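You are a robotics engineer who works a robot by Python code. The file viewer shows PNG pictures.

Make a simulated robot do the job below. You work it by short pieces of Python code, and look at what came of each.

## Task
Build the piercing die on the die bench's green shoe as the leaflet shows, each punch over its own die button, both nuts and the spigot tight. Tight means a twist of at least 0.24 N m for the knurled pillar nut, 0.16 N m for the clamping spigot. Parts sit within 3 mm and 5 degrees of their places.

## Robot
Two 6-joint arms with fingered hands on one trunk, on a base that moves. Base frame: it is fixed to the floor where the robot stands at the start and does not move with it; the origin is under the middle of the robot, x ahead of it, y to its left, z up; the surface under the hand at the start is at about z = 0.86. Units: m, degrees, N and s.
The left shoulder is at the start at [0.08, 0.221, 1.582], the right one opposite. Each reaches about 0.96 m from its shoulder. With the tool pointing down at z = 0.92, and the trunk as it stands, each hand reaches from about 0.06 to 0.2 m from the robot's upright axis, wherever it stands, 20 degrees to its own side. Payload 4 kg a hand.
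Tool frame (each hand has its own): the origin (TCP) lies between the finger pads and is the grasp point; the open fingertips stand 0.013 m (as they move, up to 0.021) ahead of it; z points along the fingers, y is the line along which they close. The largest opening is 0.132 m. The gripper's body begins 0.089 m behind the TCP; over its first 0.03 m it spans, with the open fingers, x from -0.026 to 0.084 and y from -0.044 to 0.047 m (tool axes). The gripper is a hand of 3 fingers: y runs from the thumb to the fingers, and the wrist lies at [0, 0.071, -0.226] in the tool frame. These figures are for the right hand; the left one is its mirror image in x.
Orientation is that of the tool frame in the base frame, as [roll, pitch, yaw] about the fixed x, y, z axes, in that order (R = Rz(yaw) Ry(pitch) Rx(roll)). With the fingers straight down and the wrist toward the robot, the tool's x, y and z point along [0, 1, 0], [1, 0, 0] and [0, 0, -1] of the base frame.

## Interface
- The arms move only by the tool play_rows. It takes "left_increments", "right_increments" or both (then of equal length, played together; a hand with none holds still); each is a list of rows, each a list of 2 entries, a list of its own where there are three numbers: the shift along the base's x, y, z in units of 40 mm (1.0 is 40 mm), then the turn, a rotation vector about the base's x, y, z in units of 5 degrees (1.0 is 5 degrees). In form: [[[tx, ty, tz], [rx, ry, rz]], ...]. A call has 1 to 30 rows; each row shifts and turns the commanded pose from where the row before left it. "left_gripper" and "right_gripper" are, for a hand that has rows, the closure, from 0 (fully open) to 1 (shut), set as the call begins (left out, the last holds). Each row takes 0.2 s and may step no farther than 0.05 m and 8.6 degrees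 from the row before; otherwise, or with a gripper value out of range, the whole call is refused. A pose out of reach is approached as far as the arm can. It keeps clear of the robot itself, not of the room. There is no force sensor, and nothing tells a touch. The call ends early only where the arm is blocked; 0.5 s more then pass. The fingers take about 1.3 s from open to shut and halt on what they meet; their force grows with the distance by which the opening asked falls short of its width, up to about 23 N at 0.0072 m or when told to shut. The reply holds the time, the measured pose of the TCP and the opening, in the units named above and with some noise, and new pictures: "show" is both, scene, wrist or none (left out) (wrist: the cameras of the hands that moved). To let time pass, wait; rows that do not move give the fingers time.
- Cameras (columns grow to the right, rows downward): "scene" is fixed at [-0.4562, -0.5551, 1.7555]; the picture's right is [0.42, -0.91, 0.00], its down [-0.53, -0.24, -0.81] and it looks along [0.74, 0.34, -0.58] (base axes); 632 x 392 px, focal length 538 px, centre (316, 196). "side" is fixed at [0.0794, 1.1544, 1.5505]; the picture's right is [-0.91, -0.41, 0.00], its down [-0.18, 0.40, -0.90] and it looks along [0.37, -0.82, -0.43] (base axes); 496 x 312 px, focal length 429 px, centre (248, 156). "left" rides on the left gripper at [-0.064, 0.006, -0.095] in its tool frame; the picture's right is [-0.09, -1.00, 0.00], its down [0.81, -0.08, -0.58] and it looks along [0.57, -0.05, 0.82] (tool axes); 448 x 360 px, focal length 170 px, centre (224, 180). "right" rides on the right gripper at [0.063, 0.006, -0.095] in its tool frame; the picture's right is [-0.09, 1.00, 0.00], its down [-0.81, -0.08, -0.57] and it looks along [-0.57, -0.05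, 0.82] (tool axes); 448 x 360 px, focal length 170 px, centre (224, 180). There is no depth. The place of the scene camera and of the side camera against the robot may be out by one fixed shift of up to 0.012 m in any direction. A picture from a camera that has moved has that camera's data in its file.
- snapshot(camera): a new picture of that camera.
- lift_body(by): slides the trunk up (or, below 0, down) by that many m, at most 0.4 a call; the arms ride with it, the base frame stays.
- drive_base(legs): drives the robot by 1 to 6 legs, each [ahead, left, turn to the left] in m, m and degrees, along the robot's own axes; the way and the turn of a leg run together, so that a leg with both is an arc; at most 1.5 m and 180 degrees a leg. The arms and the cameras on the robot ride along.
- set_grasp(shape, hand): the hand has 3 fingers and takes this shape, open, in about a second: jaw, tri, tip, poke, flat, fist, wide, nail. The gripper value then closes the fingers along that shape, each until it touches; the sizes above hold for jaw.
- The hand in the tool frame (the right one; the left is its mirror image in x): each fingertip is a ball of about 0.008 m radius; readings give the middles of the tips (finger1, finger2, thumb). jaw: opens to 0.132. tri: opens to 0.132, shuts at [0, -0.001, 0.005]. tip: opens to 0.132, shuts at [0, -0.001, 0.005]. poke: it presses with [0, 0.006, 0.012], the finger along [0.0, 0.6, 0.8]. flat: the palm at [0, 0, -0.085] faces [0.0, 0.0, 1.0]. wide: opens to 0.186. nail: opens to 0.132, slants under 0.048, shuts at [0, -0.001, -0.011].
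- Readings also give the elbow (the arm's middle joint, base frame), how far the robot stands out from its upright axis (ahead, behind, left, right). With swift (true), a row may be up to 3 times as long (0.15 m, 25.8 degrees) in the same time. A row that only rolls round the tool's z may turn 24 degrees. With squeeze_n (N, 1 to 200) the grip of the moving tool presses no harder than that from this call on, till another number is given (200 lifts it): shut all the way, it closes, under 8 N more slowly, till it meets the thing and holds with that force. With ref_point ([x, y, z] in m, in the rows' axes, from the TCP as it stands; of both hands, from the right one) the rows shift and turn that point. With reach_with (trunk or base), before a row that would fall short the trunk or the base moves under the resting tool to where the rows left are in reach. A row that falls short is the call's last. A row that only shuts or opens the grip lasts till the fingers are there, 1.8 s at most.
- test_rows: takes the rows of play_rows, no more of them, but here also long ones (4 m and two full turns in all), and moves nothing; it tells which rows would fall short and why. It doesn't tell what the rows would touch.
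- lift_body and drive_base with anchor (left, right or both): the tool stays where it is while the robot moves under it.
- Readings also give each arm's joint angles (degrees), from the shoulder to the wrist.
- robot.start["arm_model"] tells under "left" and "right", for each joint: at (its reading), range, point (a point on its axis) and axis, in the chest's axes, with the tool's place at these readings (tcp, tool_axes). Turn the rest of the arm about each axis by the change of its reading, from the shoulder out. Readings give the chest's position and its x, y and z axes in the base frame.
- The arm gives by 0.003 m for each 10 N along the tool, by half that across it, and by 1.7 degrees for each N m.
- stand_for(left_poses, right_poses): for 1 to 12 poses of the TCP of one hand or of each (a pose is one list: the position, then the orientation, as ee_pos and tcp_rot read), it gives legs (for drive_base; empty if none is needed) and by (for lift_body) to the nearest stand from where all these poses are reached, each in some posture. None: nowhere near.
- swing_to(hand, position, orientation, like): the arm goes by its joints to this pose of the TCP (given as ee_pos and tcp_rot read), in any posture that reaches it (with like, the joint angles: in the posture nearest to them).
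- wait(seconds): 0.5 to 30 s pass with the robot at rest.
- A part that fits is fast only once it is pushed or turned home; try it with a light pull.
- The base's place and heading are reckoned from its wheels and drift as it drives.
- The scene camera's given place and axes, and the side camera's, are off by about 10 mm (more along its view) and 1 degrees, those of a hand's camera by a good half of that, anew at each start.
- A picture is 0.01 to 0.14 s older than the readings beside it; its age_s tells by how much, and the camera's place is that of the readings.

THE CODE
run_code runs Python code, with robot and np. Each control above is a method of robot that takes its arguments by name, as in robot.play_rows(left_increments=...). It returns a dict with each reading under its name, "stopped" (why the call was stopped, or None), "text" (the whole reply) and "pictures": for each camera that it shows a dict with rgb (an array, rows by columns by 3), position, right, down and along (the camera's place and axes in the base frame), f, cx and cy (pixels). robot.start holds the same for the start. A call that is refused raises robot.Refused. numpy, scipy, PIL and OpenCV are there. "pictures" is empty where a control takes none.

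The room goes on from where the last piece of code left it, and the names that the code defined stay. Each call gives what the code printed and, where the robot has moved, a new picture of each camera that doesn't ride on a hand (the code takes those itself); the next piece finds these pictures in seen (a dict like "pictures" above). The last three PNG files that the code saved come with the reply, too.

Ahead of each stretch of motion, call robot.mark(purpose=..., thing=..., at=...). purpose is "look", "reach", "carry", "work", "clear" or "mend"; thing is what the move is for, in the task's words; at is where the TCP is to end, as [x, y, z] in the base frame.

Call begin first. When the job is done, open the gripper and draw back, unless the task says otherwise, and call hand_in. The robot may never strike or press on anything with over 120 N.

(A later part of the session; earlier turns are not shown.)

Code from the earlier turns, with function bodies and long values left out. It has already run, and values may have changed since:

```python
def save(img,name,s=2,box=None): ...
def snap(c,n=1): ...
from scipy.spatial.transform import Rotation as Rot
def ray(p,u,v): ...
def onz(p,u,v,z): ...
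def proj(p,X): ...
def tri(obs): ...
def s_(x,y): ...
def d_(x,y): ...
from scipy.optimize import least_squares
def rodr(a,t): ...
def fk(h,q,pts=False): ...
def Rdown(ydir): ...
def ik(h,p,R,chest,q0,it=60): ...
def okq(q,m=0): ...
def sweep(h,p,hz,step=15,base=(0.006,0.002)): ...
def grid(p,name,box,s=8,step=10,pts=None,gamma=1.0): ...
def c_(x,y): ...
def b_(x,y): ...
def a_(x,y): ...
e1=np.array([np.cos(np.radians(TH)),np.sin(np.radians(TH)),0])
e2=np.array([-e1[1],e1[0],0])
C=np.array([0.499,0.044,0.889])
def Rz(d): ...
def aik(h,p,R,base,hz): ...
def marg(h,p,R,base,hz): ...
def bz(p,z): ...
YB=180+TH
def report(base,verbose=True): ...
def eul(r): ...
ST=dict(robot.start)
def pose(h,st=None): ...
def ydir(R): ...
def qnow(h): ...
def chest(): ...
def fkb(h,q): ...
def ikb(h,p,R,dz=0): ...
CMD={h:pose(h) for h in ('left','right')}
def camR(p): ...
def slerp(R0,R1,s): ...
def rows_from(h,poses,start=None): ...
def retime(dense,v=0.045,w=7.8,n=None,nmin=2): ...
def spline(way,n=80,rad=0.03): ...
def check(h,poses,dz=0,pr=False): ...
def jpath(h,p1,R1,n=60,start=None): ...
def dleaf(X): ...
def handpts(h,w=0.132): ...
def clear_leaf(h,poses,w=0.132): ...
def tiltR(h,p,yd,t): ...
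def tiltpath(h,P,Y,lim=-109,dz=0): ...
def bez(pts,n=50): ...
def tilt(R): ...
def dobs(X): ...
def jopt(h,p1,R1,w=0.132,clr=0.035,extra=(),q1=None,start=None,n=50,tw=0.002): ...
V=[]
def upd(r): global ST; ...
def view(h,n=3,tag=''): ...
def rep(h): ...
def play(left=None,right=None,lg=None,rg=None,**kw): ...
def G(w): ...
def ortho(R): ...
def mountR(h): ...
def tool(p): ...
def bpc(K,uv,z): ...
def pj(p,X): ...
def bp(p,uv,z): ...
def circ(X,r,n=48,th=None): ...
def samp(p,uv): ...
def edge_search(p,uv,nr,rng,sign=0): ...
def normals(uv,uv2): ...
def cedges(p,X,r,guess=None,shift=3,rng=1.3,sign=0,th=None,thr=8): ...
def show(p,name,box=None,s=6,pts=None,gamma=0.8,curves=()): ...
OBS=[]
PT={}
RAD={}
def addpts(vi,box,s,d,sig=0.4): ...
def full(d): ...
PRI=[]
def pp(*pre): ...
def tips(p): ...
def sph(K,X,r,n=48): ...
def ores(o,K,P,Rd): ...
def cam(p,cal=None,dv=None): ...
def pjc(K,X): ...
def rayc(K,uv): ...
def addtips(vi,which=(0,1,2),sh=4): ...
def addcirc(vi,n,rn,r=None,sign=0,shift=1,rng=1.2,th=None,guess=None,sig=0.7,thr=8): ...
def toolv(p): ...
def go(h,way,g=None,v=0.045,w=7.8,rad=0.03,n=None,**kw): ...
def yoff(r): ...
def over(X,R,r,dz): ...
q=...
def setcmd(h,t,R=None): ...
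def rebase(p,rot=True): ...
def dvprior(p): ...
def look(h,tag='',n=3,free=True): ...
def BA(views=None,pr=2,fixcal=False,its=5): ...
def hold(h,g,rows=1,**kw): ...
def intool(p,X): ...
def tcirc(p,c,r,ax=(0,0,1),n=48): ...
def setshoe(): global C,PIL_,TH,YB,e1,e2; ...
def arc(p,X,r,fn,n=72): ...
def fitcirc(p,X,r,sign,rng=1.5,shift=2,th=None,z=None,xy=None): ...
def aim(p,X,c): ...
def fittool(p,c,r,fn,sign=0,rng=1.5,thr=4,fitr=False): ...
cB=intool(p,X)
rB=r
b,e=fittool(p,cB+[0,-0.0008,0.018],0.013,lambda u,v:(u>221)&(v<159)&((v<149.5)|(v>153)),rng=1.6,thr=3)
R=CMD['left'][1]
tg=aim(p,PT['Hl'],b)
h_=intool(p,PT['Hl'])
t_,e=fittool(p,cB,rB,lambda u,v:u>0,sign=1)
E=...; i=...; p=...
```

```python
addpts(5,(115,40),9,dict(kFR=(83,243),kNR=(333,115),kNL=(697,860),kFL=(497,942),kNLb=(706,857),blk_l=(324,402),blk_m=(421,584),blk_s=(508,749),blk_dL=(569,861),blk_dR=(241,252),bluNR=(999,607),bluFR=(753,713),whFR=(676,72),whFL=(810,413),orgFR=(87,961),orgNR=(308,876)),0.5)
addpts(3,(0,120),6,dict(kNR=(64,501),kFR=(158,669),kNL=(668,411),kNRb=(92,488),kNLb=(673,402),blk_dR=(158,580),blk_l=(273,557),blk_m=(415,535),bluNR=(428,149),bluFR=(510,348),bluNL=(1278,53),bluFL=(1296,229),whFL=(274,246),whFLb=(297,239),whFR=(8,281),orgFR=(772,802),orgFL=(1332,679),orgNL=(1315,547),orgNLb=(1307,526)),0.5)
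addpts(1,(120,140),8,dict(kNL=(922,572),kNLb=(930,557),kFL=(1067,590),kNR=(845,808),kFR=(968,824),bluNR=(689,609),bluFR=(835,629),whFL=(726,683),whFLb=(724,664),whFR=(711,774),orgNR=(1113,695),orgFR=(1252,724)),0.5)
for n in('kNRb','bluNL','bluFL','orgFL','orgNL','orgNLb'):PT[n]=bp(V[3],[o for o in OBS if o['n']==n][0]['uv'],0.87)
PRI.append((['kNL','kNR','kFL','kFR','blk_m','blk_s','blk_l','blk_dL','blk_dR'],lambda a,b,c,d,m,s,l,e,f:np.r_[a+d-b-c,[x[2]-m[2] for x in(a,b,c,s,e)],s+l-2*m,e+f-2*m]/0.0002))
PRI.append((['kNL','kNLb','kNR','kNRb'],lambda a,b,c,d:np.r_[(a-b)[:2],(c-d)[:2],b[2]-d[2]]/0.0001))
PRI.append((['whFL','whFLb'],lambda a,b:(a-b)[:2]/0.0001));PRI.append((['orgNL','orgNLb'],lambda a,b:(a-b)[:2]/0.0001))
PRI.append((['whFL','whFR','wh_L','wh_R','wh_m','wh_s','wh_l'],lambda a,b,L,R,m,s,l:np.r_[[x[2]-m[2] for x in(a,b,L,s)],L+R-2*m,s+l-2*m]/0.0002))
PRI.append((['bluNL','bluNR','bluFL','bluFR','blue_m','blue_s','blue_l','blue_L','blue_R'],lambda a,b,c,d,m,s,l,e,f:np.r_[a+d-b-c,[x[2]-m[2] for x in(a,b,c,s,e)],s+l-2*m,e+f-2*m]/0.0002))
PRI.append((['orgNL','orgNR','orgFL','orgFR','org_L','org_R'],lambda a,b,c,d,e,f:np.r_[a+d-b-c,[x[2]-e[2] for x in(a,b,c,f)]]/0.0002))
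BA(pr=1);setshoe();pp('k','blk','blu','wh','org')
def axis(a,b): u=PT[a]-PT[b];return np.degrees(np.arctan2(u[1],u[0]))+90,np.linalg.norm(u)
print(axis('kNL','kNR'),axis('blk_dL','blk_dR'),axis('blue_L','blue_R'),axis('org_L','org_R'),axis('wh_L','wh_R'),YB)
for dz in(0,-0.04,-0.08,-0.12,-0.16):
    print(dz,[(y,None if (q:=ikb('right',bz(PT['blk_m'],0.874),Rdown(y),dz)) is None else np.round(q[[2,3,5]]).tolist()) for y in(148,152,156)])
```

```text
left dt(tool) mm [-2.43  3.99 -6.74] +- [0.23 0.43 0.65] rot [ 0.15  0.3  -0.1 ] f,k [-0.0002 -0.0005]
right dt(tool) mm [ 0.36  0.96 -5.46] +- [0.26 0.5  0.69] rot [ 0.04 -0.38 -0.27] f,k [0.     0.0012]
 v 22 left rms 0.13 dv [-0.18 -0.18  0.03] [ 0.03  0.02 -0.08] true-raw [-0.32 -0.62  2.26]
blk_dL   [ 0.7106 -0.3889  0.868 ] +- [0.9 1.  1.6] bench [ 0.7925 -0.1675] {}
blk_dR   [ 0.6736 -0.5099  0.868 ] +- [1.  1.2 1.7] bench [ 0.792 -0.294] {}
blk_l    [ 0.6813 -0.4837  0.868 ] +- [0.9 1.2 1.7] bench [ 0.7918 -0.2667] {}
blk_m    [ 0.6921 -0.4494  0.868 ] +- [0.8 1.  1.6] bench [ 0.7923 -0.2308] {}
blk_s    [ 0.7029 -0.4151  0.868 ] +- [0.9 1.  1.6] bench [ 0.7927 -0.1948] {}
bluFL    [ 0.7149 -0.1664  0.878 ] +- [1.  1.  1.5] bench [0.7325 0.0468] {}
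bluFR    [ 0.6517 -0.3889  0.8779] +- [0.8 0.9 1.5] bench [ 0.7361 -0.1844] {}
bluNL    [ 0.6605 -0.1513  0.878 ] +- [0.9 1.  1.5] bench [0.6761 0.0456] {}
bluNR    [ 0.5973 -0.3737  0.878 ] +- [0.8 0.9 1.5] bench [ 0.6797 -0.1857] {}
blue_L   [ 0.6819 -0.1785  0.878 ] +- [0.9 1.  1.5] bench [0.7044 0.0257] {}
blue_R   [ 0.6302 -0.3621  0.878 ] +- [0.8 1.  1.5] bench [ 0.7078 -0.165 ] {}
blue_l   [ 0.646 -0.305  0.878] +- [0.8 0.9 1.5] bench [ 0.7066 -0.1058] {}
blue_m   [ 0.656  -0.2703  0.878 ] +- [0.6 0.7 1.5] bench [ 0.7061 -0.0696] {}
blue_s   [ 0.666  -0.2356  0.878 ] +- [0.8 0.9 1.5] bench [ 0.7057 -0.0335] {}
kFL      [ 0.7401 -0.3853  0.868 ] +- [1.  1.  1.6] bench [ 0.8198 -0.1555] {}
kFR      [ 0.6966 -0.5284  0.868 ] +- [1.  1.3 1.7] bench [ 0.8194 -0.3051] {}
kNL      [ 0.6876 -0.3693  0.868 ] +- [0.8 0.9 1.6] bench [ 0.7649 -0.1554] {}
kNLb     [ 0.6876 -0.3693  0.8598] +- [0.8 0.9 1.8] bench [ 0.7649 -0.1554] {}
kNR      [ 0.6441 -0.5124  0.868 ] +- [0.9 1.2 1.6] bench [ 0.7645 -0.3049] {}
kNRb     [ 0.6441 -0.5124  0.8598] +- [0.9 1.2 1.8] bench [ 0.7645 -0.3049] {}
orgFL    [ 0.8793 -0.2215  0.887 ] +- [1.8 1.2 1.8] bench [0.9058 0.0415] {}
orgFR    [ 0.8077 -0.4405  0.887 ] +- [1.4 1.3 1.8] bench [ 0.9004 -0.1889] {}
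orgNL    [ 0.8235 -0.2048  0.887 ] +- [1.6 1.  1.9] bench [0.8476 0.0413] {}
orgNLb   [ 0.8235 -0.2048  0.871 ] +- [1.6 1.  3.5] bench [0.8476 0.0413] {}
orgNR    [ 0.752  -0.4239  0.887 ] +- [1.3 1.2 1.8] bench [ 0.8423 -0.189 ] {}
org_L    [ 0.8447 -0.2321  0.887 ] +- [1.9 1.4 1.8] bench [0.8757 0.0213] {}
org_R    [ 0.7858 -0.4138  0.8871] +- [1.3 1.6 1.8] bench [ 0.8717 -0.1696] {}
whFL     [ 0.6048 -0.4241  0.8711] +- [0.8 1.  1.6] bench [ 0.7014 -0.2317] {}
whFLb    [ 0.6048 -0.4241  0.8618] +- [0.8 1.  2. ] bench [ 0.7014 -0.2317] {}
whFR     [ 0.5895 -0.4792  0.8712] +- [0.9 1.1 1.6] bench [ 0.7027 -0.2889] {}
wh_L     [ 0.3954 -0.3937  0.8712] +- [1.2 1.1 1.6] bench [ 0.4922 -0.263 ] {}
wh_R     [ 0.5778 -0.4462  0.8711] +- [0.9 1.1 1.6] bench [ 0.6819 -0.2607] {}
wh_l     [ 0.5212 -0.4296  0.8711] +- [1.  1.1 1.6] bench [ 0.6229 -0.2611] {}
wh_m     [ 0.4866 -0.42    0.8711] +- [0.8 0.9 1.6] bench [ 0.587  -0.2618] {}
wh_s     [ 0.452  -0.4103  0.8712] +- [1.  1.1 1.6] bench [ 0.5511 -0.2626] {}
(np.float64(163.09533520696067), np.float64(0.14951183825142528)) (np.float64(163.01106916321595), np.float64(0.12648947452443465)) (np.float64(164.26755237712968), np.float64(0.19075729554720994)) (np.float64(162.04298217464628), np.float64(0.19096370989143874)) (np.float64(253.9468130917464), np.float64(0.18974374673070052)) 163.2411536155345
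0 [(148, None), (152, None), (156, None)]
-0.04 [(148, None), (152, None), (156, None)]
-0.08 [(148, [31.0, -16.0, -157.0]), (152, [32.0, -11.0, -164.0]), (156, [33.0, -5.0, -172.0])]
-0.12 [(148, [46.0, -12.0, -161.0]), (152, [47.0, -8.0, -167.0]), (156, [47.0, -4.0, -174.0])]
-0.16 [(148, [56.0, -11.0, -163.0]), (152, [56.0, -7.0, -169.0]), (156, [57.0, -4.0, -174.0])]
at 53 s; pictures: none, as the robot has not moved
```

```python
def Rx_(d): return Rot.from_euler('x',d,degrees=True).as_matrix()
def Ry_(d): return Rot.from_euler('y',d,degrees=True).as_matrix()
def Rg(yd,thumb=0,side=0):
    """thumb>0 lowers the thumb side; side>0 lowers the tool's +x side"""
    return Rdown(yd)@Rx_(-thumb)@Ry_(-side)
print((Rg(150,2)@np.array([0,-0.035,0]))[2],(Rg(150,0,2)@np.array([0.035,0,0]))[2])
Rk=Rg(154,2);tk=PT['blk_m']+0.004*e2
for dz in(-0.09,-0.10,-0.11):print(dz,ikb('right',bz(tk,0.873),Rk,dz))
rebase(V[5]);rebase(V[22],rot=False)
p0,R0=CMD['left']
robot.mark(purpose='reach',thing='retainer plate',at=bz(tk,0.874))
go('left',[(p0+[0,0,0.014],R0)],v=0.01,n=2)
pl=retime(spline([CMD['left'],(np.array(bz(p0,1.075)),R0),(np.array(bz(PT['sp2'],1.085)),Rdown(120))],rad=0.045))
pr=retime(spline([CMD['right'],(np.array(bz(tk,1.035)),Rk)]),n=len(pl))
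print(check('left',pl),check('right',pr))
r=play(pl,pr,G(0.045),G(0.078))
a=look('right','above blk');show(a,'a.png')
r=robot.lift_body(by=-0.105);z0=ST['chest position'][2];upd(r)
for h in CMD:CMD[h]=(CMD[h][0]+[0,0,-0.105],CMD[h][1]);rep(h)
b=look('right','over blk');b['jump']=True;c=look('left','over sp2');c['jump']=True
show(b,'b.png');show(c,'c.png')
```

```text
-0.001221482384587534 -0.001221482384587534
-0.09 [  19.1456   41.0289   32.3486   -7.3689  -35.8552 -168.6767]
-0.1 [  19.1457   39.5815   36.8133   -6.8783  -38.8494 -169.2938]
-0.11 [  19.1458   38.5021   40.5305   -6.5135  -41.4693 -169.7711]
left t=53.6 pos [0.4864 0.0019 0.9133] err mm [ 0.3 -0.7  0.9] deg [ 0.13  0.15 -0.4 ] w 0.04 q [-26.1   2.4  82.2  12.7 -46.1 160.1] chest z 1.5823
7.419659763167886 0.6690219175634127
left t=57.5 pos [0.6178 0.327  1.0857] err mm [ 1.4 -1.2  0.7] deg [-0.32  0.16 -0.1 ] w 0.0453 q [ 18.8  24.   82.1  39.6 -95.3 108.9] chest z 1.5827
right t=57.5 pos [ 0.6932 -0.4456  1.0346] err mm [-0.  -0.  -0.4] deg [-0.18 -0.14 -0.2 ] w 0.0778 q [  19.6   34.4   57.    -5.2  -53.3 -171.7] chest z 1.5827
view 23 right tool [ 0.6934 -0.4453  1.0349] ydir 153.75 tilt 1.78 off cmd mm [ 0.15  0.28 -0.07] deg [-0.19 -0.16 -0.24]
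left t=59.5 pos [0.6173 0.3278 0.9813] err mm [ 0.9 -0.4  1.3] deg [-0.32  0.16 -0.1 ] w 0.0453 q [ 18.8  24.1  82.1  39.6 -95.4 108.9] chest z 1.4768
right t=59.5 pos [ 0.6932 -0.4461  0.9292] err mm [-0.  -0.5 -0.8] deg [-0.18 -0.14 -0.2 ] w 0.0778 q [  19.5   34.4   57.1   -5.2  -53.4 -171.6] chest z 1.4768
view 24 right tool [ 0.693  -0.4455  0.9296] ydir 153.71 tilt 1.76 off cmd mm [-0.2   0.13 -0.37] deg [-0.19 -0.17 -0.28]
view 25 left tool [0.6175 0.3282 0.9807] ydir 119.93 tilt 0.39 off cmd mm [1.16 0.06 0.73] deg [-0.35  0.17 -0.07]
at 59 s; pictures: scene, side, a.png, b.png, c.png
```

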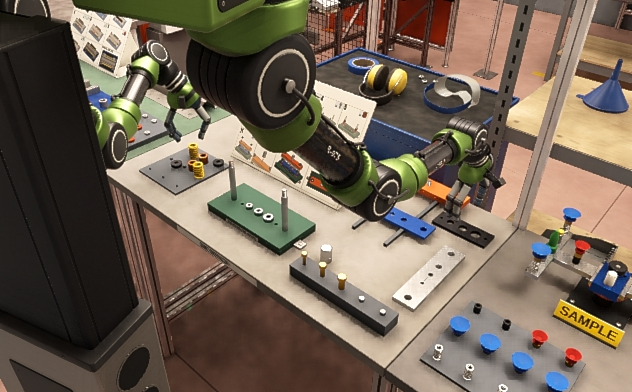

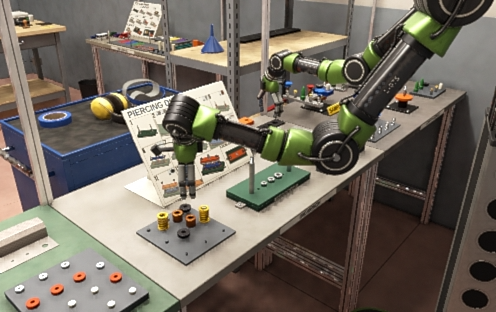

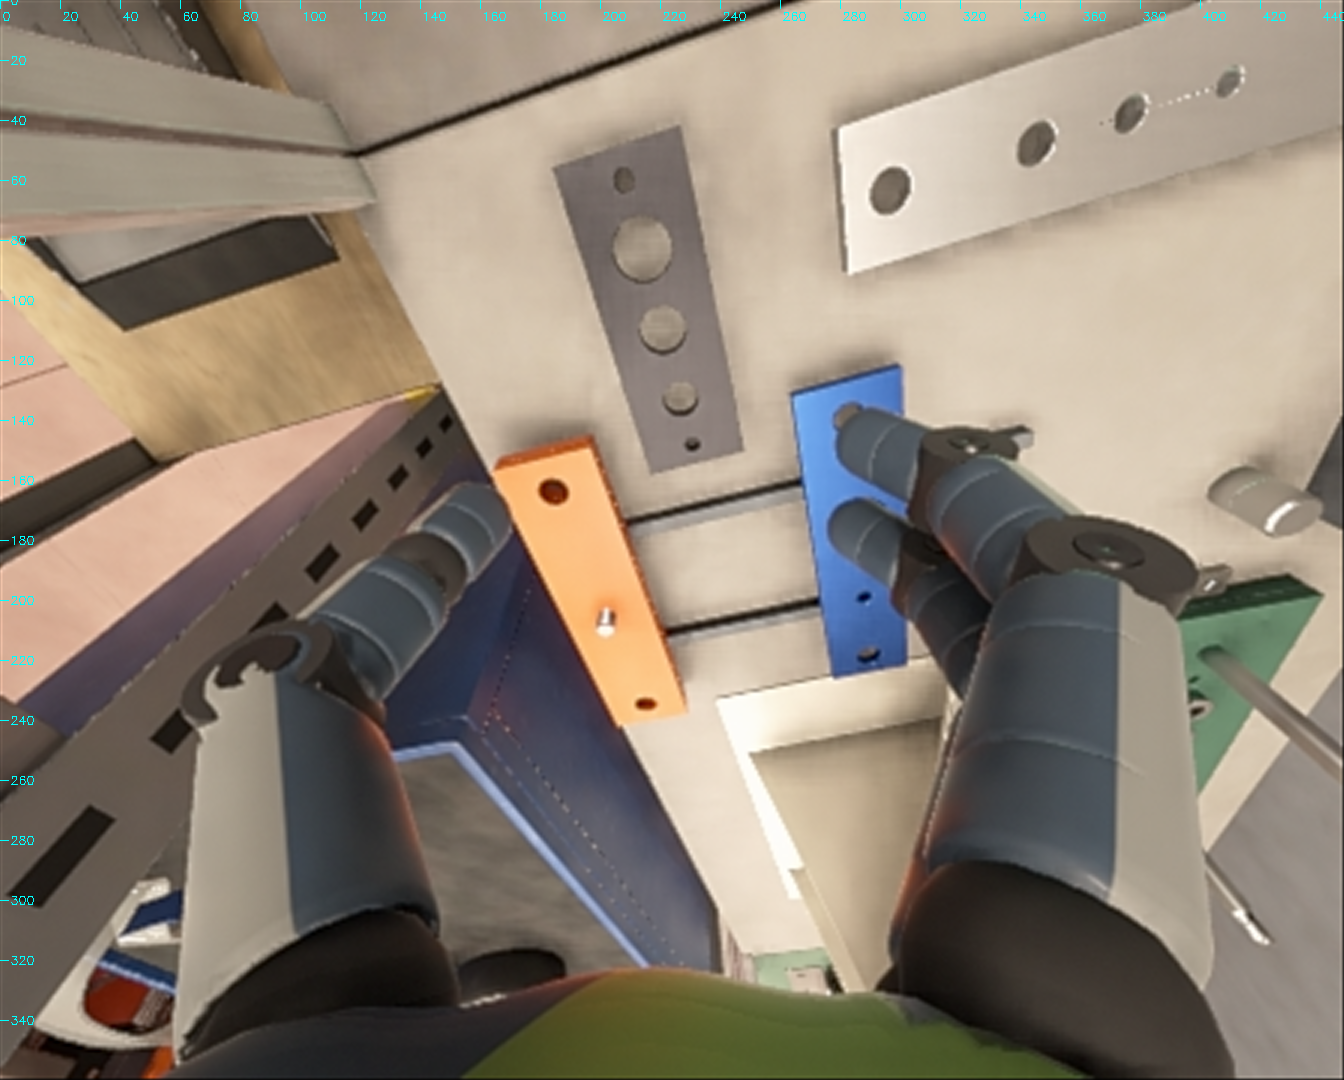

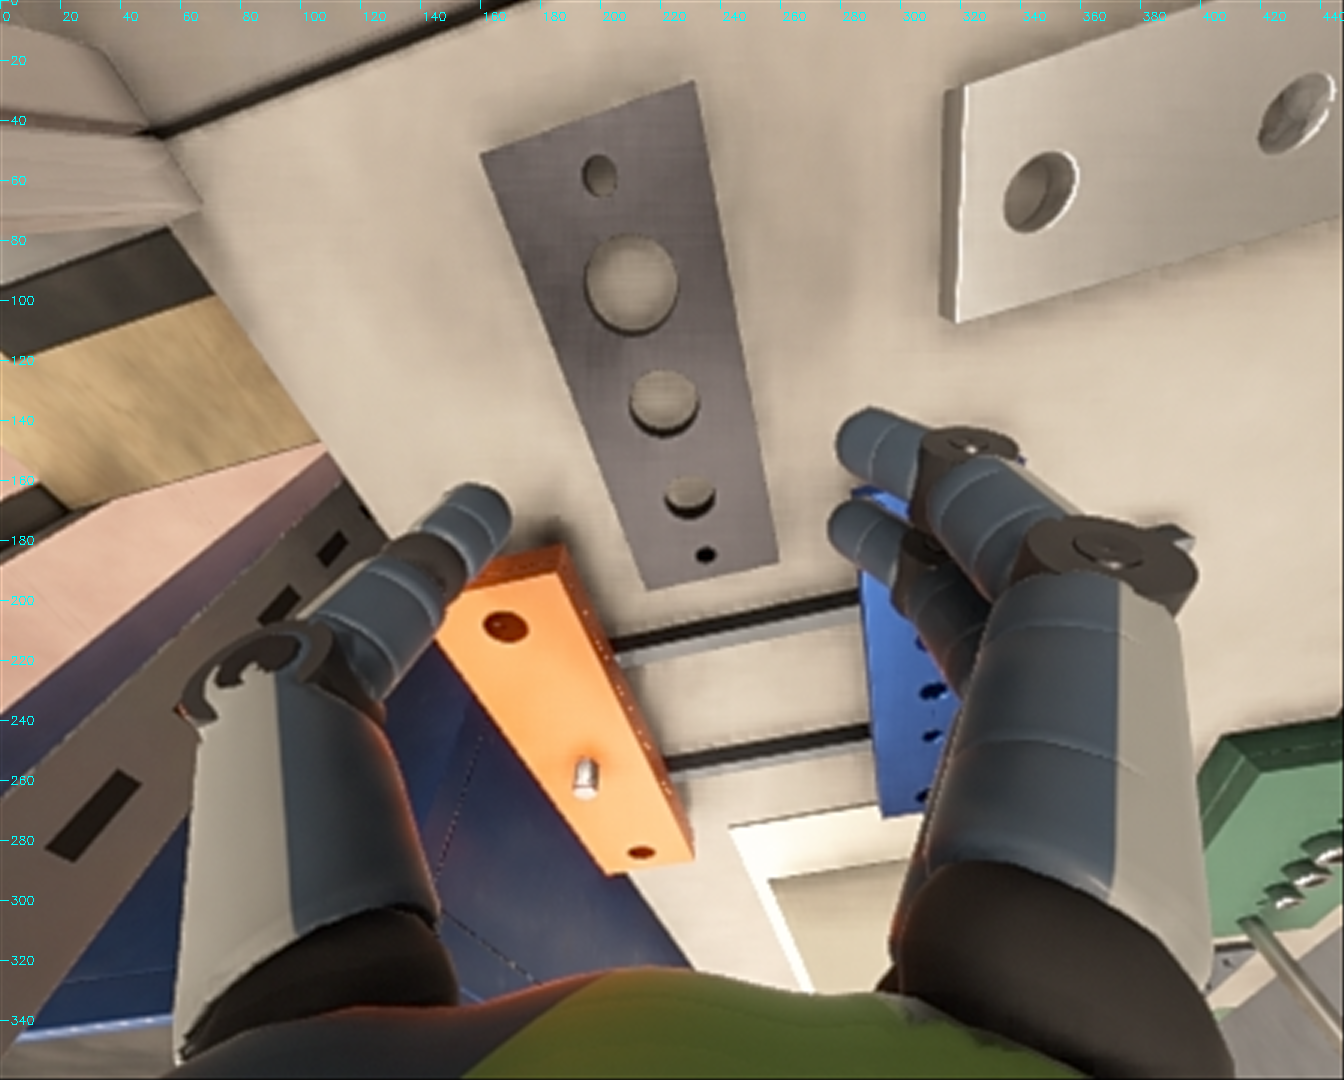

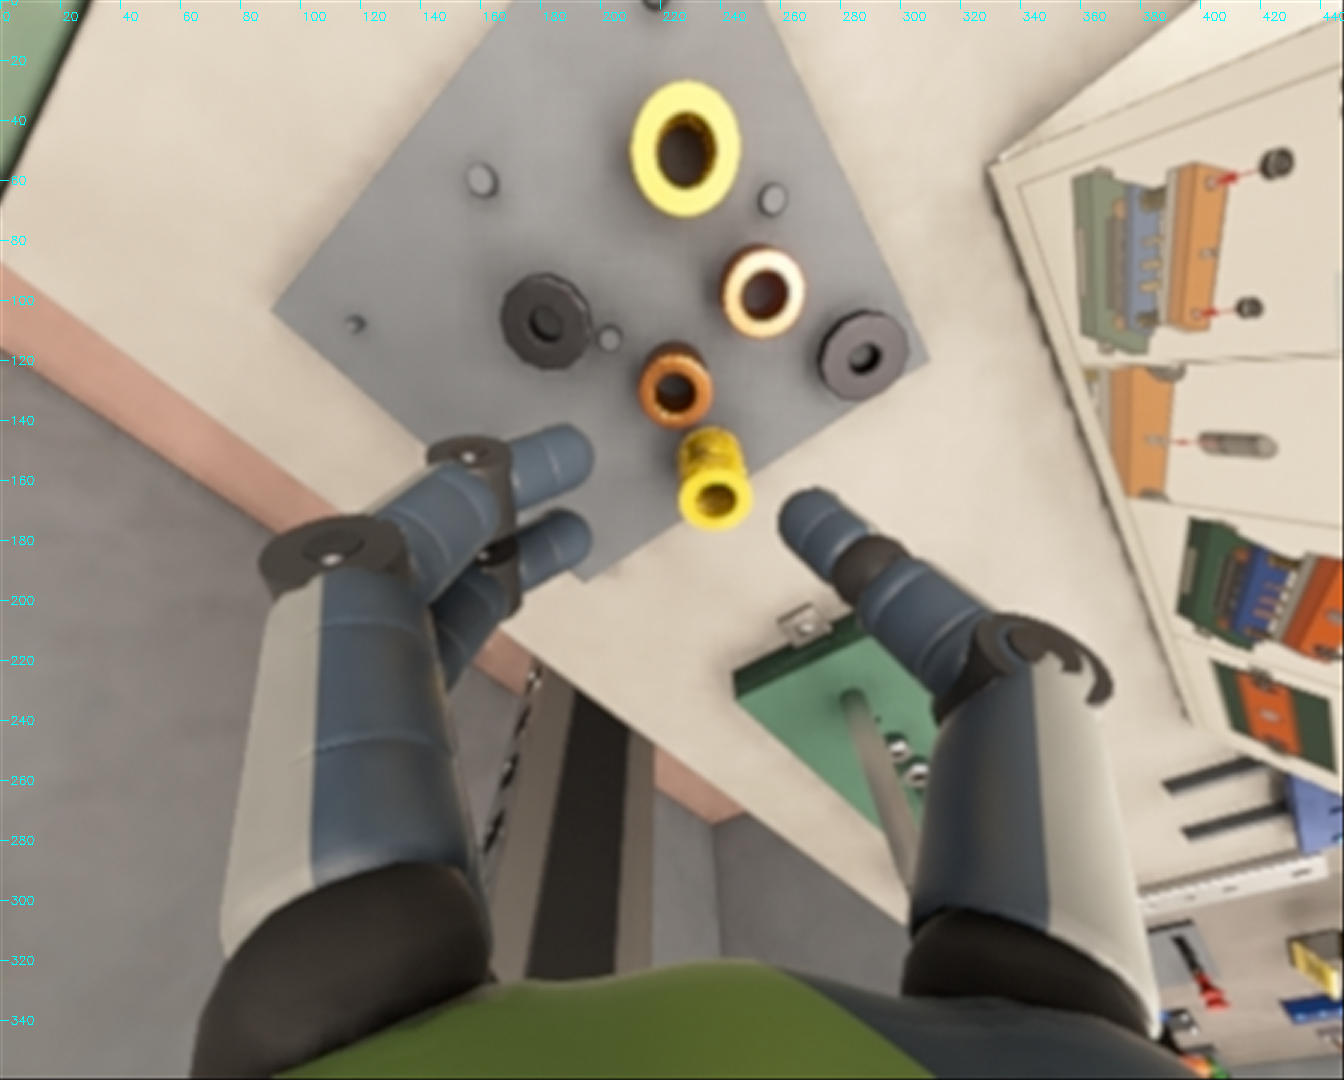

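```python
def linefit(p,A,B,rng=2.0,t=(0.08,0.92),n=30,sign=0,mask=None,thr=6):
    s=np.linspace(*t,n)[:,None];uv=pj(p,np.array(A)*(1-s)+np.array(B)*s);d=uv[-1]-uv[0];d/=np.linalg.norm(d);nr=np.tile([d[1],-d[0]],(n,1))
    e,m,ok=edge_search(p,uv,nr,rng,sign);ok&=m>thr
    if mask is not None:ok&=mask(uv[:,0],uv[:,1])
    e=e[ok];w=np.ones(len(e))
    for it in range(8):
        c=(e*w[:,None]).sum(0)/w.sum();u,sv,vt=np.linalg.svd((e-c)*np.sqrt(w)[:,None]);r=(e-c)@vt[1];w=1/(1+(r/0.25)**2)
    return np.r_[vt[1],-vt[1]@c],e
def quad(vi,names,rng=2.0,sig=0.25,**kw):
    p=V[vi];Ls=[];E=[]
    for a,b in zip(names,names[1:]+names[:1]):
        l,e=linefit(p,PT[a],PT[b],rng,**kw);Ls.append(l);E.append(e)
    for k,n in enumerate(names):
        x=np.cross(Ls[k-1],Ls[k]);addpts(vi,(0,0),1,{n:tuple(x[:2]/x[2])},sig)
    return np.concatenate(E)
KQ=['kNR','kFR','kFL','kNL']
E1=[quad(23,KQ,3),addtips(23,sh=2)];E2=[quad(24,KQ,3),addtips(24,(0,2),sh=2)]
addpts(23,(0,0),3,dict(whFR=(839,128),whFL=(848,273),wh_R=(890,190),wh_l=(1037,143),wh_m=(1130,113),wh_s=(1230,80),bluFR=(792,396),bluNR=(901,365),bluFL=(833,678),bluNL=(907,664),org_R=(554,491),org_L=(646,703),orgFR=(495,469),orgNR=(591,447),orgFL=(619,727),orgNL=(684,712),shNR=(1326,595)),0.6)
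addpts(24,(0,0),3,dict(whFR=(966,86),whFL=(958,322),wh_R=(1041,192),wh_l=(1297,114),org_R=(506,626),org_L=(641,852),orgNR=(559,571),orgFL=(608,875),orgNL=(691,859),shFR=(1250,773)),0.7)
BA(pr=3)
for vi,E in((23,E1),(24,E2)):
    for n,r in dict(blk_l=.0138,blk_m=.0118,blk_s=.0098,blk_dR=.0048,blk_dL=.0048).items():E.append(addcirc(vi,n,'r',r,shift=0,rng=1.0,sig=0.9))
for n in('sp1','sp2','spr1','spr2'):addcirc(25,n,'i',sign=1,shift=3,rng=1.5)
addcirc(25,'spr1','o',sign=-1,shift=3,rng=1.5);addpts(25,(0,0),3,dict(tNL=(271,310),tNR=(584,582),shNL=(737,703),nut1=(546,323),nut2=(865,357),pinB=(483,179),pinC=(609,338)),0.6)
BA(pr=3);setshoe();pp('k','blk','sp','nut');print(axis('kNL','kNR'),axis('blk_dL','blk_dR'))
show(V[24],'a.png',(140,15,300,210),6,np.concatenate(E2),curves=[pj(V[24],circ(PT[n],RAD[n+':r'])) for n in('blk_l','blk_m','blk_s','blk_dR','blk_dL')]);show(V[25],'b.png',(330,30,448,260),6)
```

```text
left dt(tool) mm [-2.36  3.96 -6.62] +- [0.23 0.43 0.64] rot [ 0.15  0.29 -0.08] f,k [-0.0003 -0.0006]
right dt(tool) mm [ 0.83  1.2  -5.97] +- [0.2  0.44 0.66] rot [-0.04 -0.46 -0.26] f,k [0.0002 0.0009]
 v 23 right rms 0.48 dv [-0.15 -0.49 -0.37] [-0.01 -0.   -0.01] true-raw [-4.03 -2.03  2.33]
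 v 24 right rms 0.74 dv [ 0.52 -0.03 -0.55] [0.04 0.04 0.09] true-raw [-4.1  -1.3   1.97]
 v 25 left rms 0.00 dv [-0.27 -0.38  0.55] [ 0.02 -0.01 -0.03] true-raw [ 0.8  -0.55  2.99]
left dt(tool) mm [-2.32  3.94 -6.6 ] +- [0.22 0.42 0.63] rot [ 0.15  0.29 -0.09] f,k [-0.0002 -0.0002]
right dt(tool) mm [ 0.83  1.18 -5.96] +- [0.2  0.44 0.66] rot [-0.04 -0.45 -0.26] f,k [0.0002 0.0011]
 v 23 right rms 0.36 dv [-0.16 -0.52 -0.37] [-0.01 -0.   -0.02] true-raw [-4.04 -2.06  2.32]
 v 24 right rms 0.49 dv [ 0.5  -0.01 -0.52] [0.04 0.04 0.08] true-raw [-4.12 -1.27  2.01]
 v 25 left rms 0.20 dv [-0.97 -0.79  0.84] [ 0.01  0.01 -0.02] true-raw [ 0.08 -1.    3.31]
blk_dL   [ 0.71   -0.3889  0.8694] +- [0.5 0.5 0.9] bench [ 0.7921 -0.1674] {'blk_dL:r': np.float64(8.3)}
blk_dR   [ 0.6735 -0.5096  0.8695] +- [0.5 0.5 1. ] bench [ 0.792  -0.2934] {'blk_dR:r': np.float64(9.3)}
blk_l    [ 0.6811 -0.4836  0.8694] +- [0.5 0.5 1. ] bench [ 0.7918 -0.2663] {'blk_l:r': np.float64(26.9)}
blk_m    [ 0.6918 -0.4493  0.8695] +- [0.5 0.5 0.9] bench [ 0.792  -0.2304] {'blk_m:r': np.float64(22.9)}
blk_s    [ 0.7024 -0.4149  0.8695] +- [0.5 0.5 0.9] bench [ 0.7922 -0.1944] {'blk_s:r': np.float64(18.9)}
kFL      [ 0.7403 -0.3854  0.8694] +- [0.5 0.5 0.9] bench [ 0.82   -0.1552] {}
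kFR      [ 0.6968 -0.529   0.8693] +- [0.5 0.6 1. ] bench [ 0.8199 -0.3053] {}
kNL      [ 0.6868 -0.3693  0.8695] +- [0.4 0.5 0.9] bench [ 0.7642 -0.1553] {}
kNLb     [ 0.6868 -0.3693  0.861 ] +- [0.5 0.5 1.2] bench [ 0.7642 -0.1553] {}
kNR      [ 0.6433 -0.513   0.8694] +- [0.5 0.5 0.9] bench [ 0.764  -0.3054] {}
kNRb     [ 0.6433 -0.513   0.861 ] +- [0.5 0.5 1.2] bench [ 0.764  -0.3054] {}
nut1     [0.6069 0.3806 0.8817] +- [0.4 0.4 1.2] bench [0.4711 0.5396] {}
nut2     [0.6673 0.2738 0.8807] +- [0.5 0.7 1.2] bench [0.5598 0.4548] {}
sp1      [0.6615 0.3233 0.8917] +- [0.3 0.4 0.8] bench [0.5399 0.5006] {'sp1:o': np.float64(27.0), 'sp1:i': np.float64(16.3)}
sp2      [0.6163 0.3283 0.8917] +- [0.3 0.4 0.8] bench [0.4953 0.4923] {'sp2:o': np.float64(27.1), 'sp2:i': np.float64(16.3)}
spr1     [0.6768 0.3687 0.9078] +- [0.3 0.3 0.8] bench [0.5415 0.5484] {'spr1:o': np.float64(29.2), 'spr1:i': np.float64(16.3)}
spr2     [0.5946 0.2932 0.9078] +- [0.3 0.4 0.8] bench [0.4846 0.4524] {'spr2:o': np.float64(29.1), 'spr2:i': np.float64(16.3)}
(np.float64(163.1683876395843), np.float64(0.15007153201341164)) (np.float64(163.16528460568315), np.float64(0.12603423540257952))
at 59 s; pictures: a.png, b.png
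```

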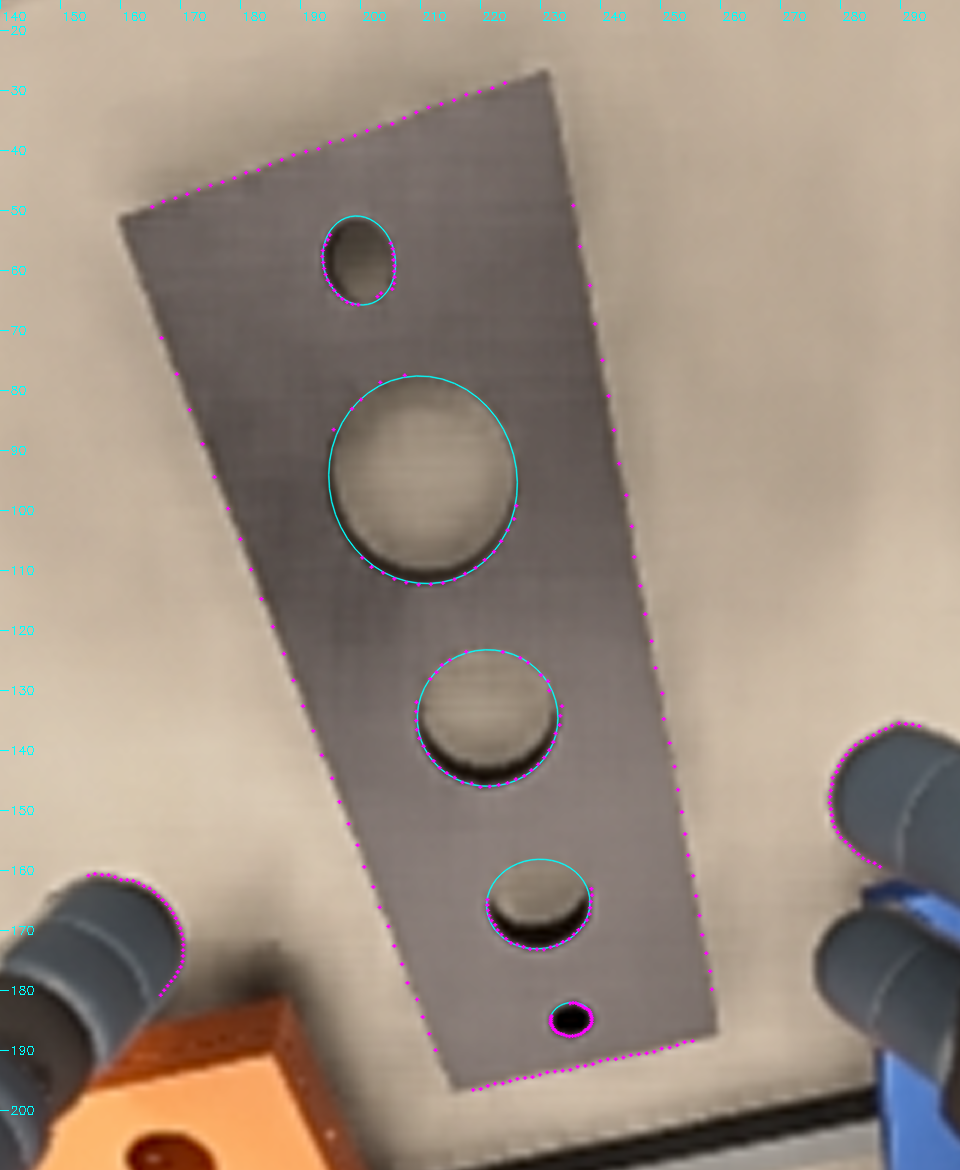

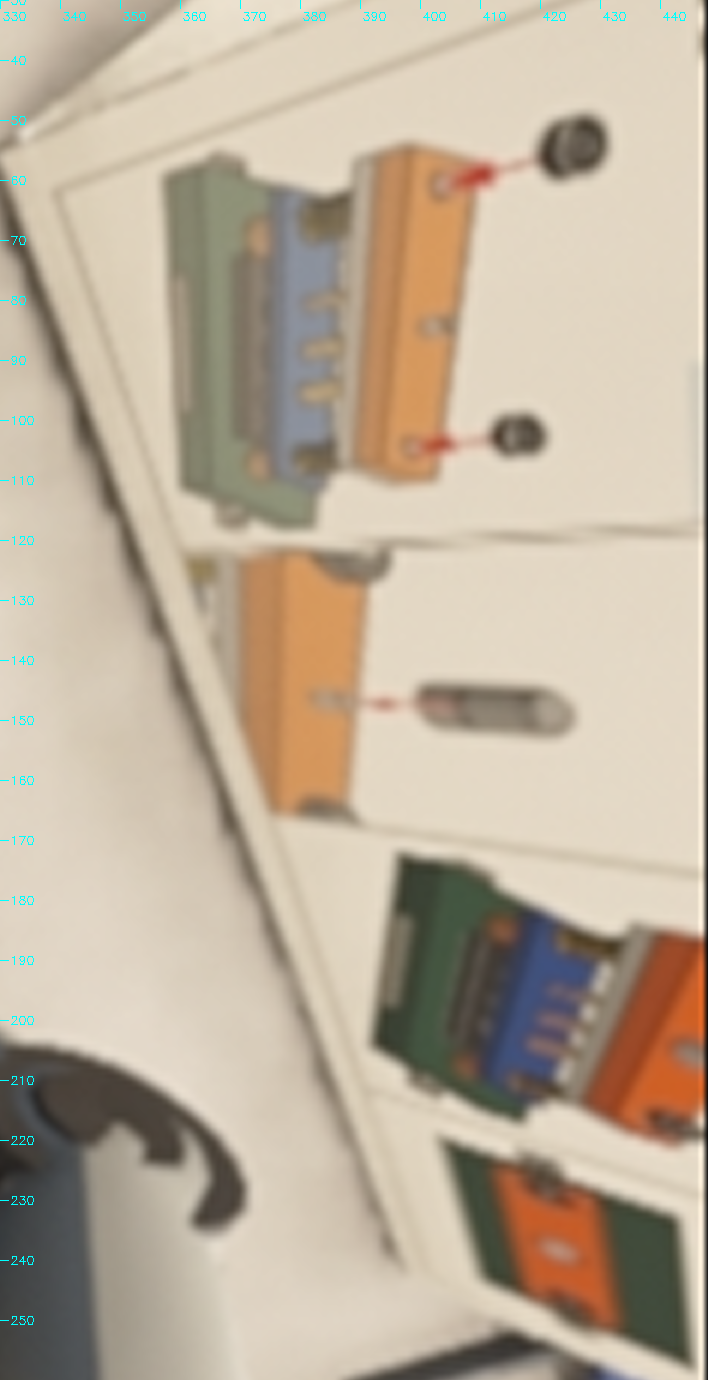

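```python
p=V[24];R=CMD['right'][1]
tg=aim(p,bz(PT['blk_m']+0.003*e2,0.8745),[0,-0.0005,0])
go('right',[(tg+[0,0,0.02],R),(tg+[0,0,0.003],R)],G(0.07),v=0.018,rad=0.008)
go('right',[(tg,R)],v=0.003,n=1)
print(ST['right_fingertips'])
p=look('right','at blk',free=False);quad(p['i'],KQ,3,mask=lambda u,v:(v<132)|(v>200)|((u>190)&(u<260)));BA(pr=1);print(toolv(p)[0],CMD['right'][0],intool(p,PT['blk_m']))
show(p,'a.png',(120,20,330,240),5,curves=[pj(p,[PT[n] for n in KQ])])
```

```text
margin 0.6899178002412327
right t=60.9 pos [ 0.6936 -0.4466  0.8772] err mm [ 1.4 -0.4 -0.3] deg [-0.18 -0.14 -0.2 ] w 0.069 q [  19.7   36.7   44.2   -6.   -42.8 -170.5] chest z 1.4767
right t=61.6 pos [ 0.6925 -0.4463  0.8755] err mm [ 0.3 -0.1  1. ] deg [-0.18 -0.36 -0.3 ] w 0.0688 q [  19.7   36.8   43.5   -6.2  -42.1 -170.3] chest z 1.4768
[[0.0122, 0.0425, 0.0043], [-0.0129, 0.0422, 0.0052], [-0.0011, -0.0428, 0.0042]]
view 26 right tool [ 0.6927 -0.4459  0.8758] ydir 153.72 tilt 1.57 off cmd mm [0.55 0.23 1.27] deg [-0.23 -0.37 -0.28]
left dt(tool) mm [-2.31  3.94 -6.59] +- [0.22 0.42 0.63] rot [ 0.15  0.29 -0.09] f,k [-0.0002 -0.0002]
right dt(tool) mm [ 0.78  1.21 -5.87] +- [0.19 0.44 0.66] rot [-0.05 -0.46 -0.26] f,k [0.0002 0.001 ]
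 v 26 right rms 0.10 dv [-0.31 -0.68 -1.1 ] [ 0.03  0.02 -0.06] true-raw [-3.65 -1.49  2.4 ]
[ 0.6926 -0.4464  0.8749] [ 0.6922 -0.4462  0.8745] [ 0.0028 -0.0005  0.005 ]
at 62 s; pictures: scene, side, a.png
```

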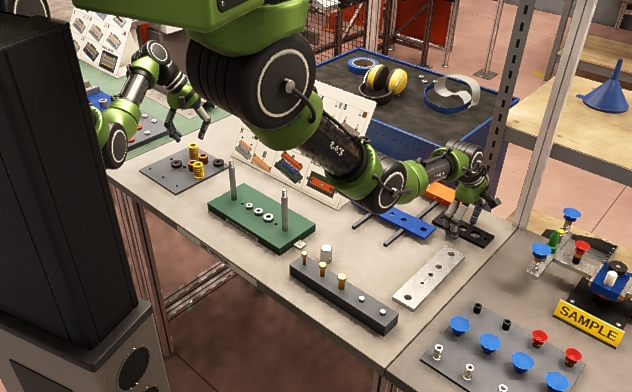

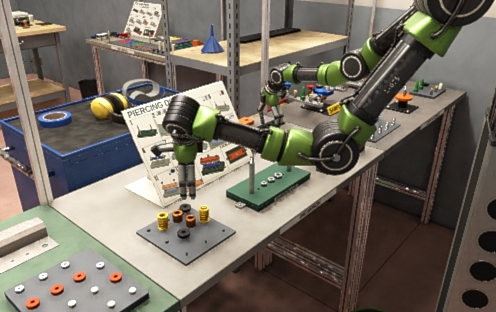

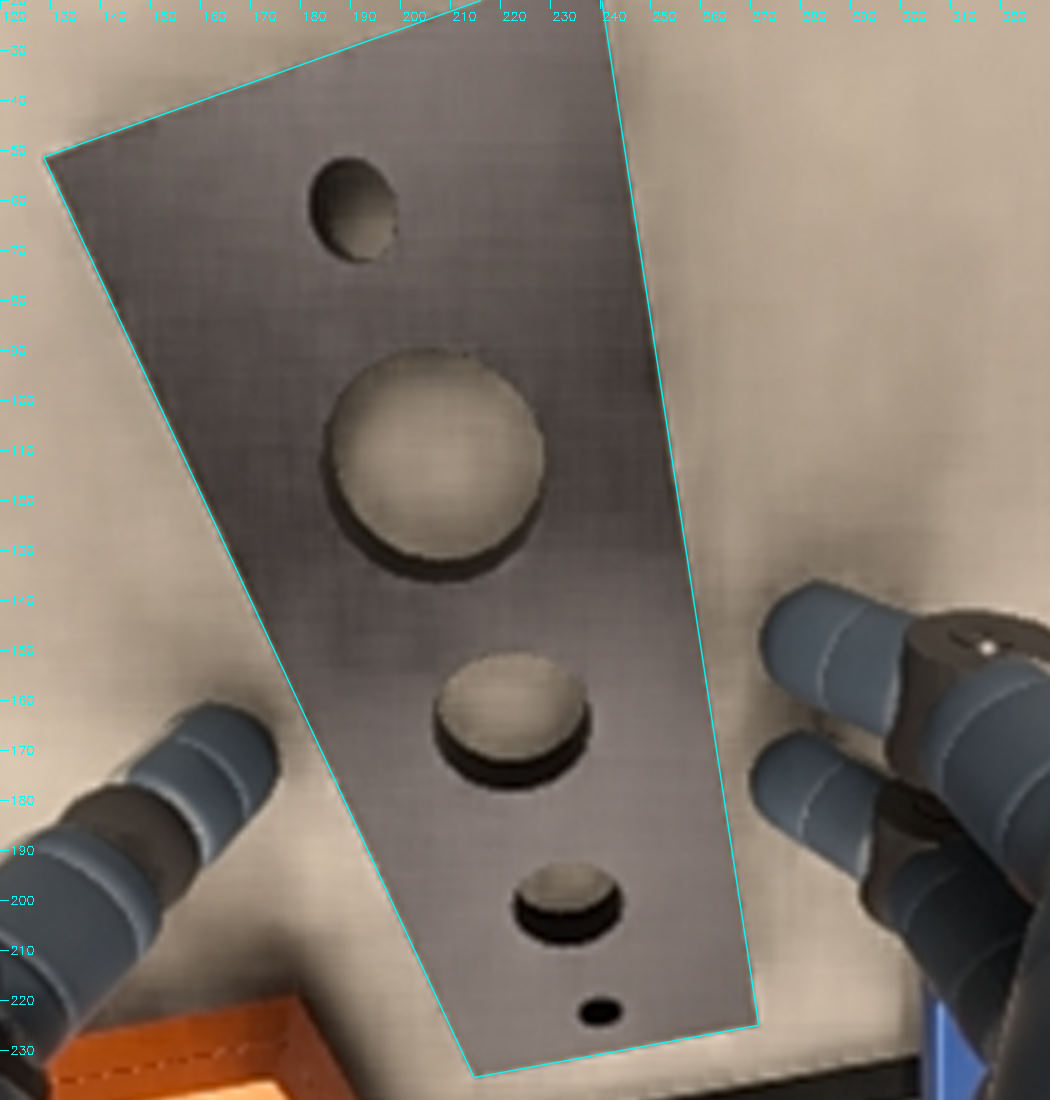

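```python
def plate_model(L,W,holes): return dict(L=L,W=W,holes=holes)
BLK=plate_model(0.150,0.056,[(0.036,.0095),(0,.0115),(-0.036,.0135),(0.063,.0045),(-0.063,.0045)])
def ppose(x): return x[:3],Rot.from_rotvec(x[3:]).as_matrix()
def pcorn(M): return np.array([[-M['W']/2,-M['L']/2,0],[M['W']/2,-M['L']/2,0],[M['W']/2,M['L']/2,0],[-M['W']/2,M['L']/2,0]])
def fitplate(p,M,X,Rp,rngs=(4,2,1.2),mask=None,holes=True,zs=0.003,ts=3.0,sides=(0,1,2,3),thr=8,hsign=0):
    """pose of a plate's top face (x=across, y=toward the left end) in the base frame of this view"""
    K=cam(p);x=np.zeros(6);X=np.array(X);c=pcorn(M);pts=[];tan=[]
    for k in sides:
        a,b=c[k],c[(k+1)%4];n=int(np.linalg.norm(b-a)/0.002)
        for s in np.linspace(0.04,0.96,n):pts.append(a+(b-a)*s);tan.append((b-a)/np.linalg.norm(b-a))
    if holes:
        for y,r in M['holes']:
            for th in np.linspace(0,2*np.pi,28,endpoint=False):pts.append([r*np.cos(th),y+r*np.sin(th),0]);tan.append([-np.sin(th),np.cos(th),0])
    pts=np.array(pts);tan=np.array(tan);W=lambda x,P:X+x[:3]+P@(Rot.from_rotvec(x[3:]).as_matrix()@Rp).T
    for rng in rngs:
        uv=pjc(K,W(x,pts));nr=normals(uv,pjc(K,W(x,pts+1e-4*tan)))
        e,m,ok=edge_search(p,uv,nr,rng);ok&=m>thr;ok&=~fingermask(p,uv)
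        if mask is not None:ok&=mask(uv[:,0],uv[:,1])
        f=lambda y:np.r_[np.sum((pjc(K,W(y,pts[ok]))-e[ok])*nr[ok],1),0.3*y[2]/zs,0.3*y[3:5]/np.radians(ts)]
        s=least_squares(f,x,loss='cauchy',f_scale=0.3*max(1,rng/1.5),x_scale=[1e-3]*3+[1e-2]*3);x=s.x
    Rn=Rot.from_rotvec(x[3:]).as_matrix()@Rp
    print('plate',X+x[:3],'yaw %.2f'%(np.degrees(np.arctan2(Rn[1,1],Rn[0,1]))+90),'tilt about e1,e2 (deg)',np.round(np.degrees([-Rn[:,2]@e2,Rn[:,2]@e1]),2),'n',ok.sum(),'med %.2f'%np.median(np.abs(s.fun)))
    return X+x[:3],Rn,e[ok]
def fingermask(p,uv):
    t,R=toolv(p);ft=np.array(p['st'][p['h']+'_fingertips']);m=np.zeros(len(uv),bool);K=cam(p)
    for f in ft:
        sg=np.sign(f[1]);kn=np.array([f[0],sg*(0.047+0.25*abs(f[1])),-0.04]);ba=np.array([f[0],sg*0.035,-0.09])
        for a,b,r0,r1 in((f,kn,0.0098,0.016),(kn,ba,0.016,0.018)):
            for s in np.linspace(0,1,8):
                Xw=t+R@(a+(b-a)*s);d=rayc(K,uv);d/=np.linalg.norm(d,axis=1,keepdims=True);m|=np.linalg.norm(np.cross(d,Xw-K[0]),axis=1)<r0+(r1-r0)*s
    return m|(uv[:,1]>318)
def pcurves(p,M,X,Rp): return [pj(p,X+pcorn(M)@Rp.T)]+[pj(p,X+circ([0,y,0],r)@Rp.T) for y,r in M['holes']]
def held(p,X,Rp): t,R=toolv(p);return R.T@(X-t),R.T@Rp
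def world(p,H): t,R=toolv(p);return t+R@H[0],R@H[1]
play(right=[(CMD['right'][0]-[0,0,0.0008],R)],rg=G(0.066))
hold('right',1.0,squeeze_n=200);print(ST['right_fingertips'])
p=look('right','grip blk',free=False)
X,Rp,e=fitplate(p,BLK,PT['blk_m'],Rz(163.17-180),rngs=(10,6,3,1.2));H=held(p,X,Rp);print(H[0])
show(p,'a.png',(110,0,330,250),4,e,curves=pcurves(p,BLK,X,Rp))
```

```text
right t=62.5 pos [ 0.6917 -0.4466  0.8749] err mm [-0.5 -0.4  1.2] deg [-0.31 -0.41 -0.2 ] w 0.0648 q [  19.7   36.5   43.9   -6.1  -42.2 -170.4] chest z 1.4768
right t=63.8 pos [ 0.692  -0.4468  0.8746] err mm [-0.2 -0.6  0.9] deg [-0.22 -0.23 -0.1 ] w 0.0517 q [  19.7   36.7   43.7   -5.9  -42.2 -170.6] chest z 1.4767
[[0.0121, 0.0323, 0.0049], [-0.0121, 0.0356, 0.0048], [0.0004, -0.0341, 0.0028]]
view 27 right tool [ 0.6925 -0.4469  0.8746] ydir 153.86 tilt 1.68 off cmd mm [ 0.34 -0.7   0.91] deg [-0.23 -0.24 -0.13]
plate [ 0.6919 -0.4494  0.87  ] yaw 163.11 tilt about e1,e2 (deg) [0.11 0.11] n 309 med 0.09
[ 0.0025 -0.0007  0.0046]
at 64 s; pictures: scene, side, a.png
```

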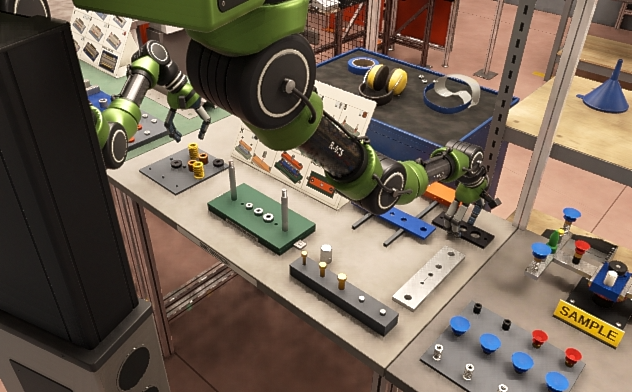

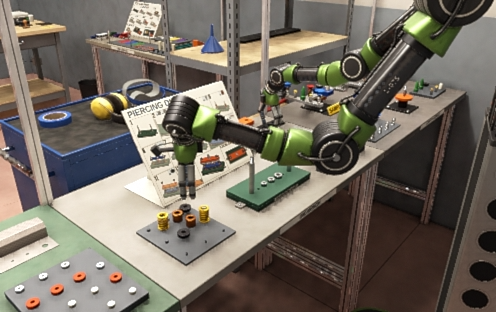

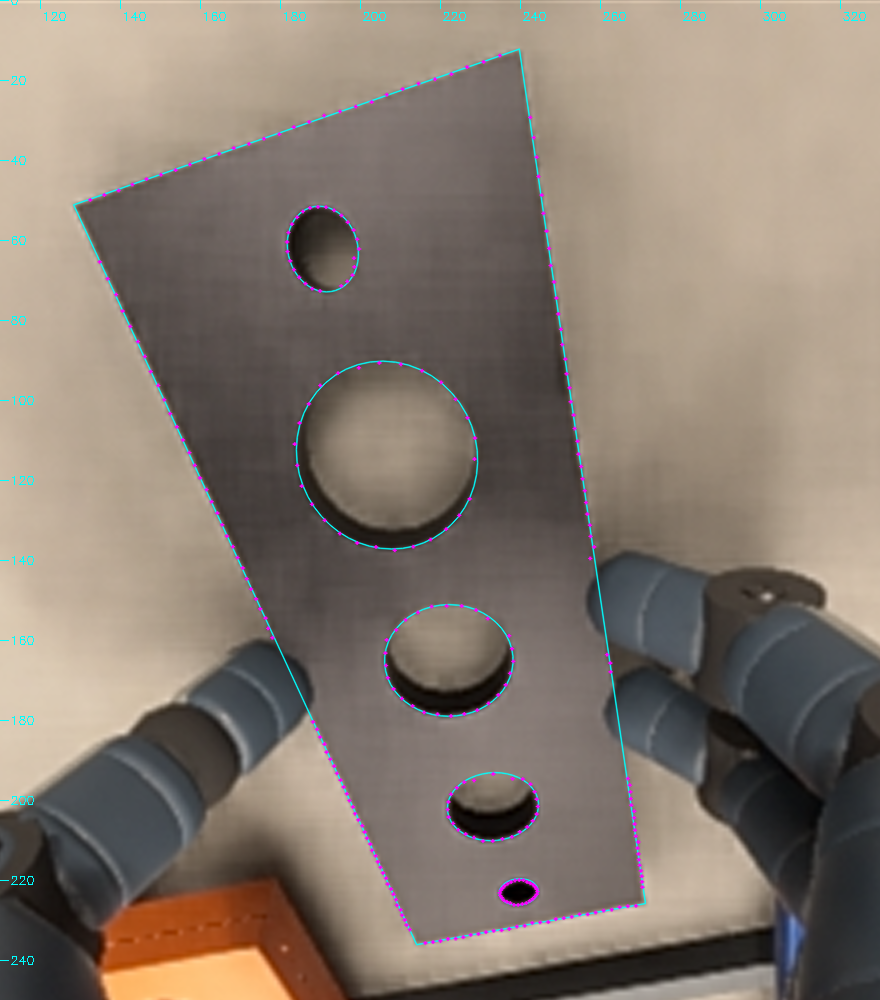

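```python
robot.mark(purpose='carry',thing='retainer plate',at=(C+[0,0,0.014]).tolist())
p0,R0=CMD['right']
go('right',[(p0+[0,0,0.035],R0)],v=0.008);print(ST['right_fingertips'])
p=look('right','lift blk',free=False)
X,Rp,e=fitplate(p,BLK,*world(p,H),rngs=(6,3,1.2));H2=held(p,X,Rp);print(H2[0]-H[0],np.degrees(Rot.from_matrix(H2[1]@H[1].T).as_rotvec()));H=H2
show(p,'a.png',(110,0,330,250),4,e,curves=pcurves(p,BLK,X,Rp))
```

```text
margin 0.829492443879758
right t=65.8 pos [ 0.6918 -0.447   0.9089] err mm [-0.4 -0.8  0.2] deg [-0.18 -0.14 -0.2 ] w 0.0 q [  19.7   34.7   53.1   -5.3  -49.6 -171.4] chest z 1.4767
[[0.0123, 0.0059, 0.0046], [-0.0124, 0.0095, 0.0053], [-0.0001, -0.0082, 0.004]]
view 28 right tool [ 0.6923 -0.4465  0.9095] ydir 153.73 tilt 1.74 off cmd mm [ 0.11 -0.34  0.81] deg [-0.19 -0.2  -0.27]
plate [ 0.6957 -0.448   0.9031] yaw 160.01 tilt about e1,e2 (deg) [-5.47 -2.17] n 106 med 0.21
[-0.0027 -0.0033  0.0018] [3.344  4.9991 3.0055]
at 66 s; pictures: scene, side, a.png
```

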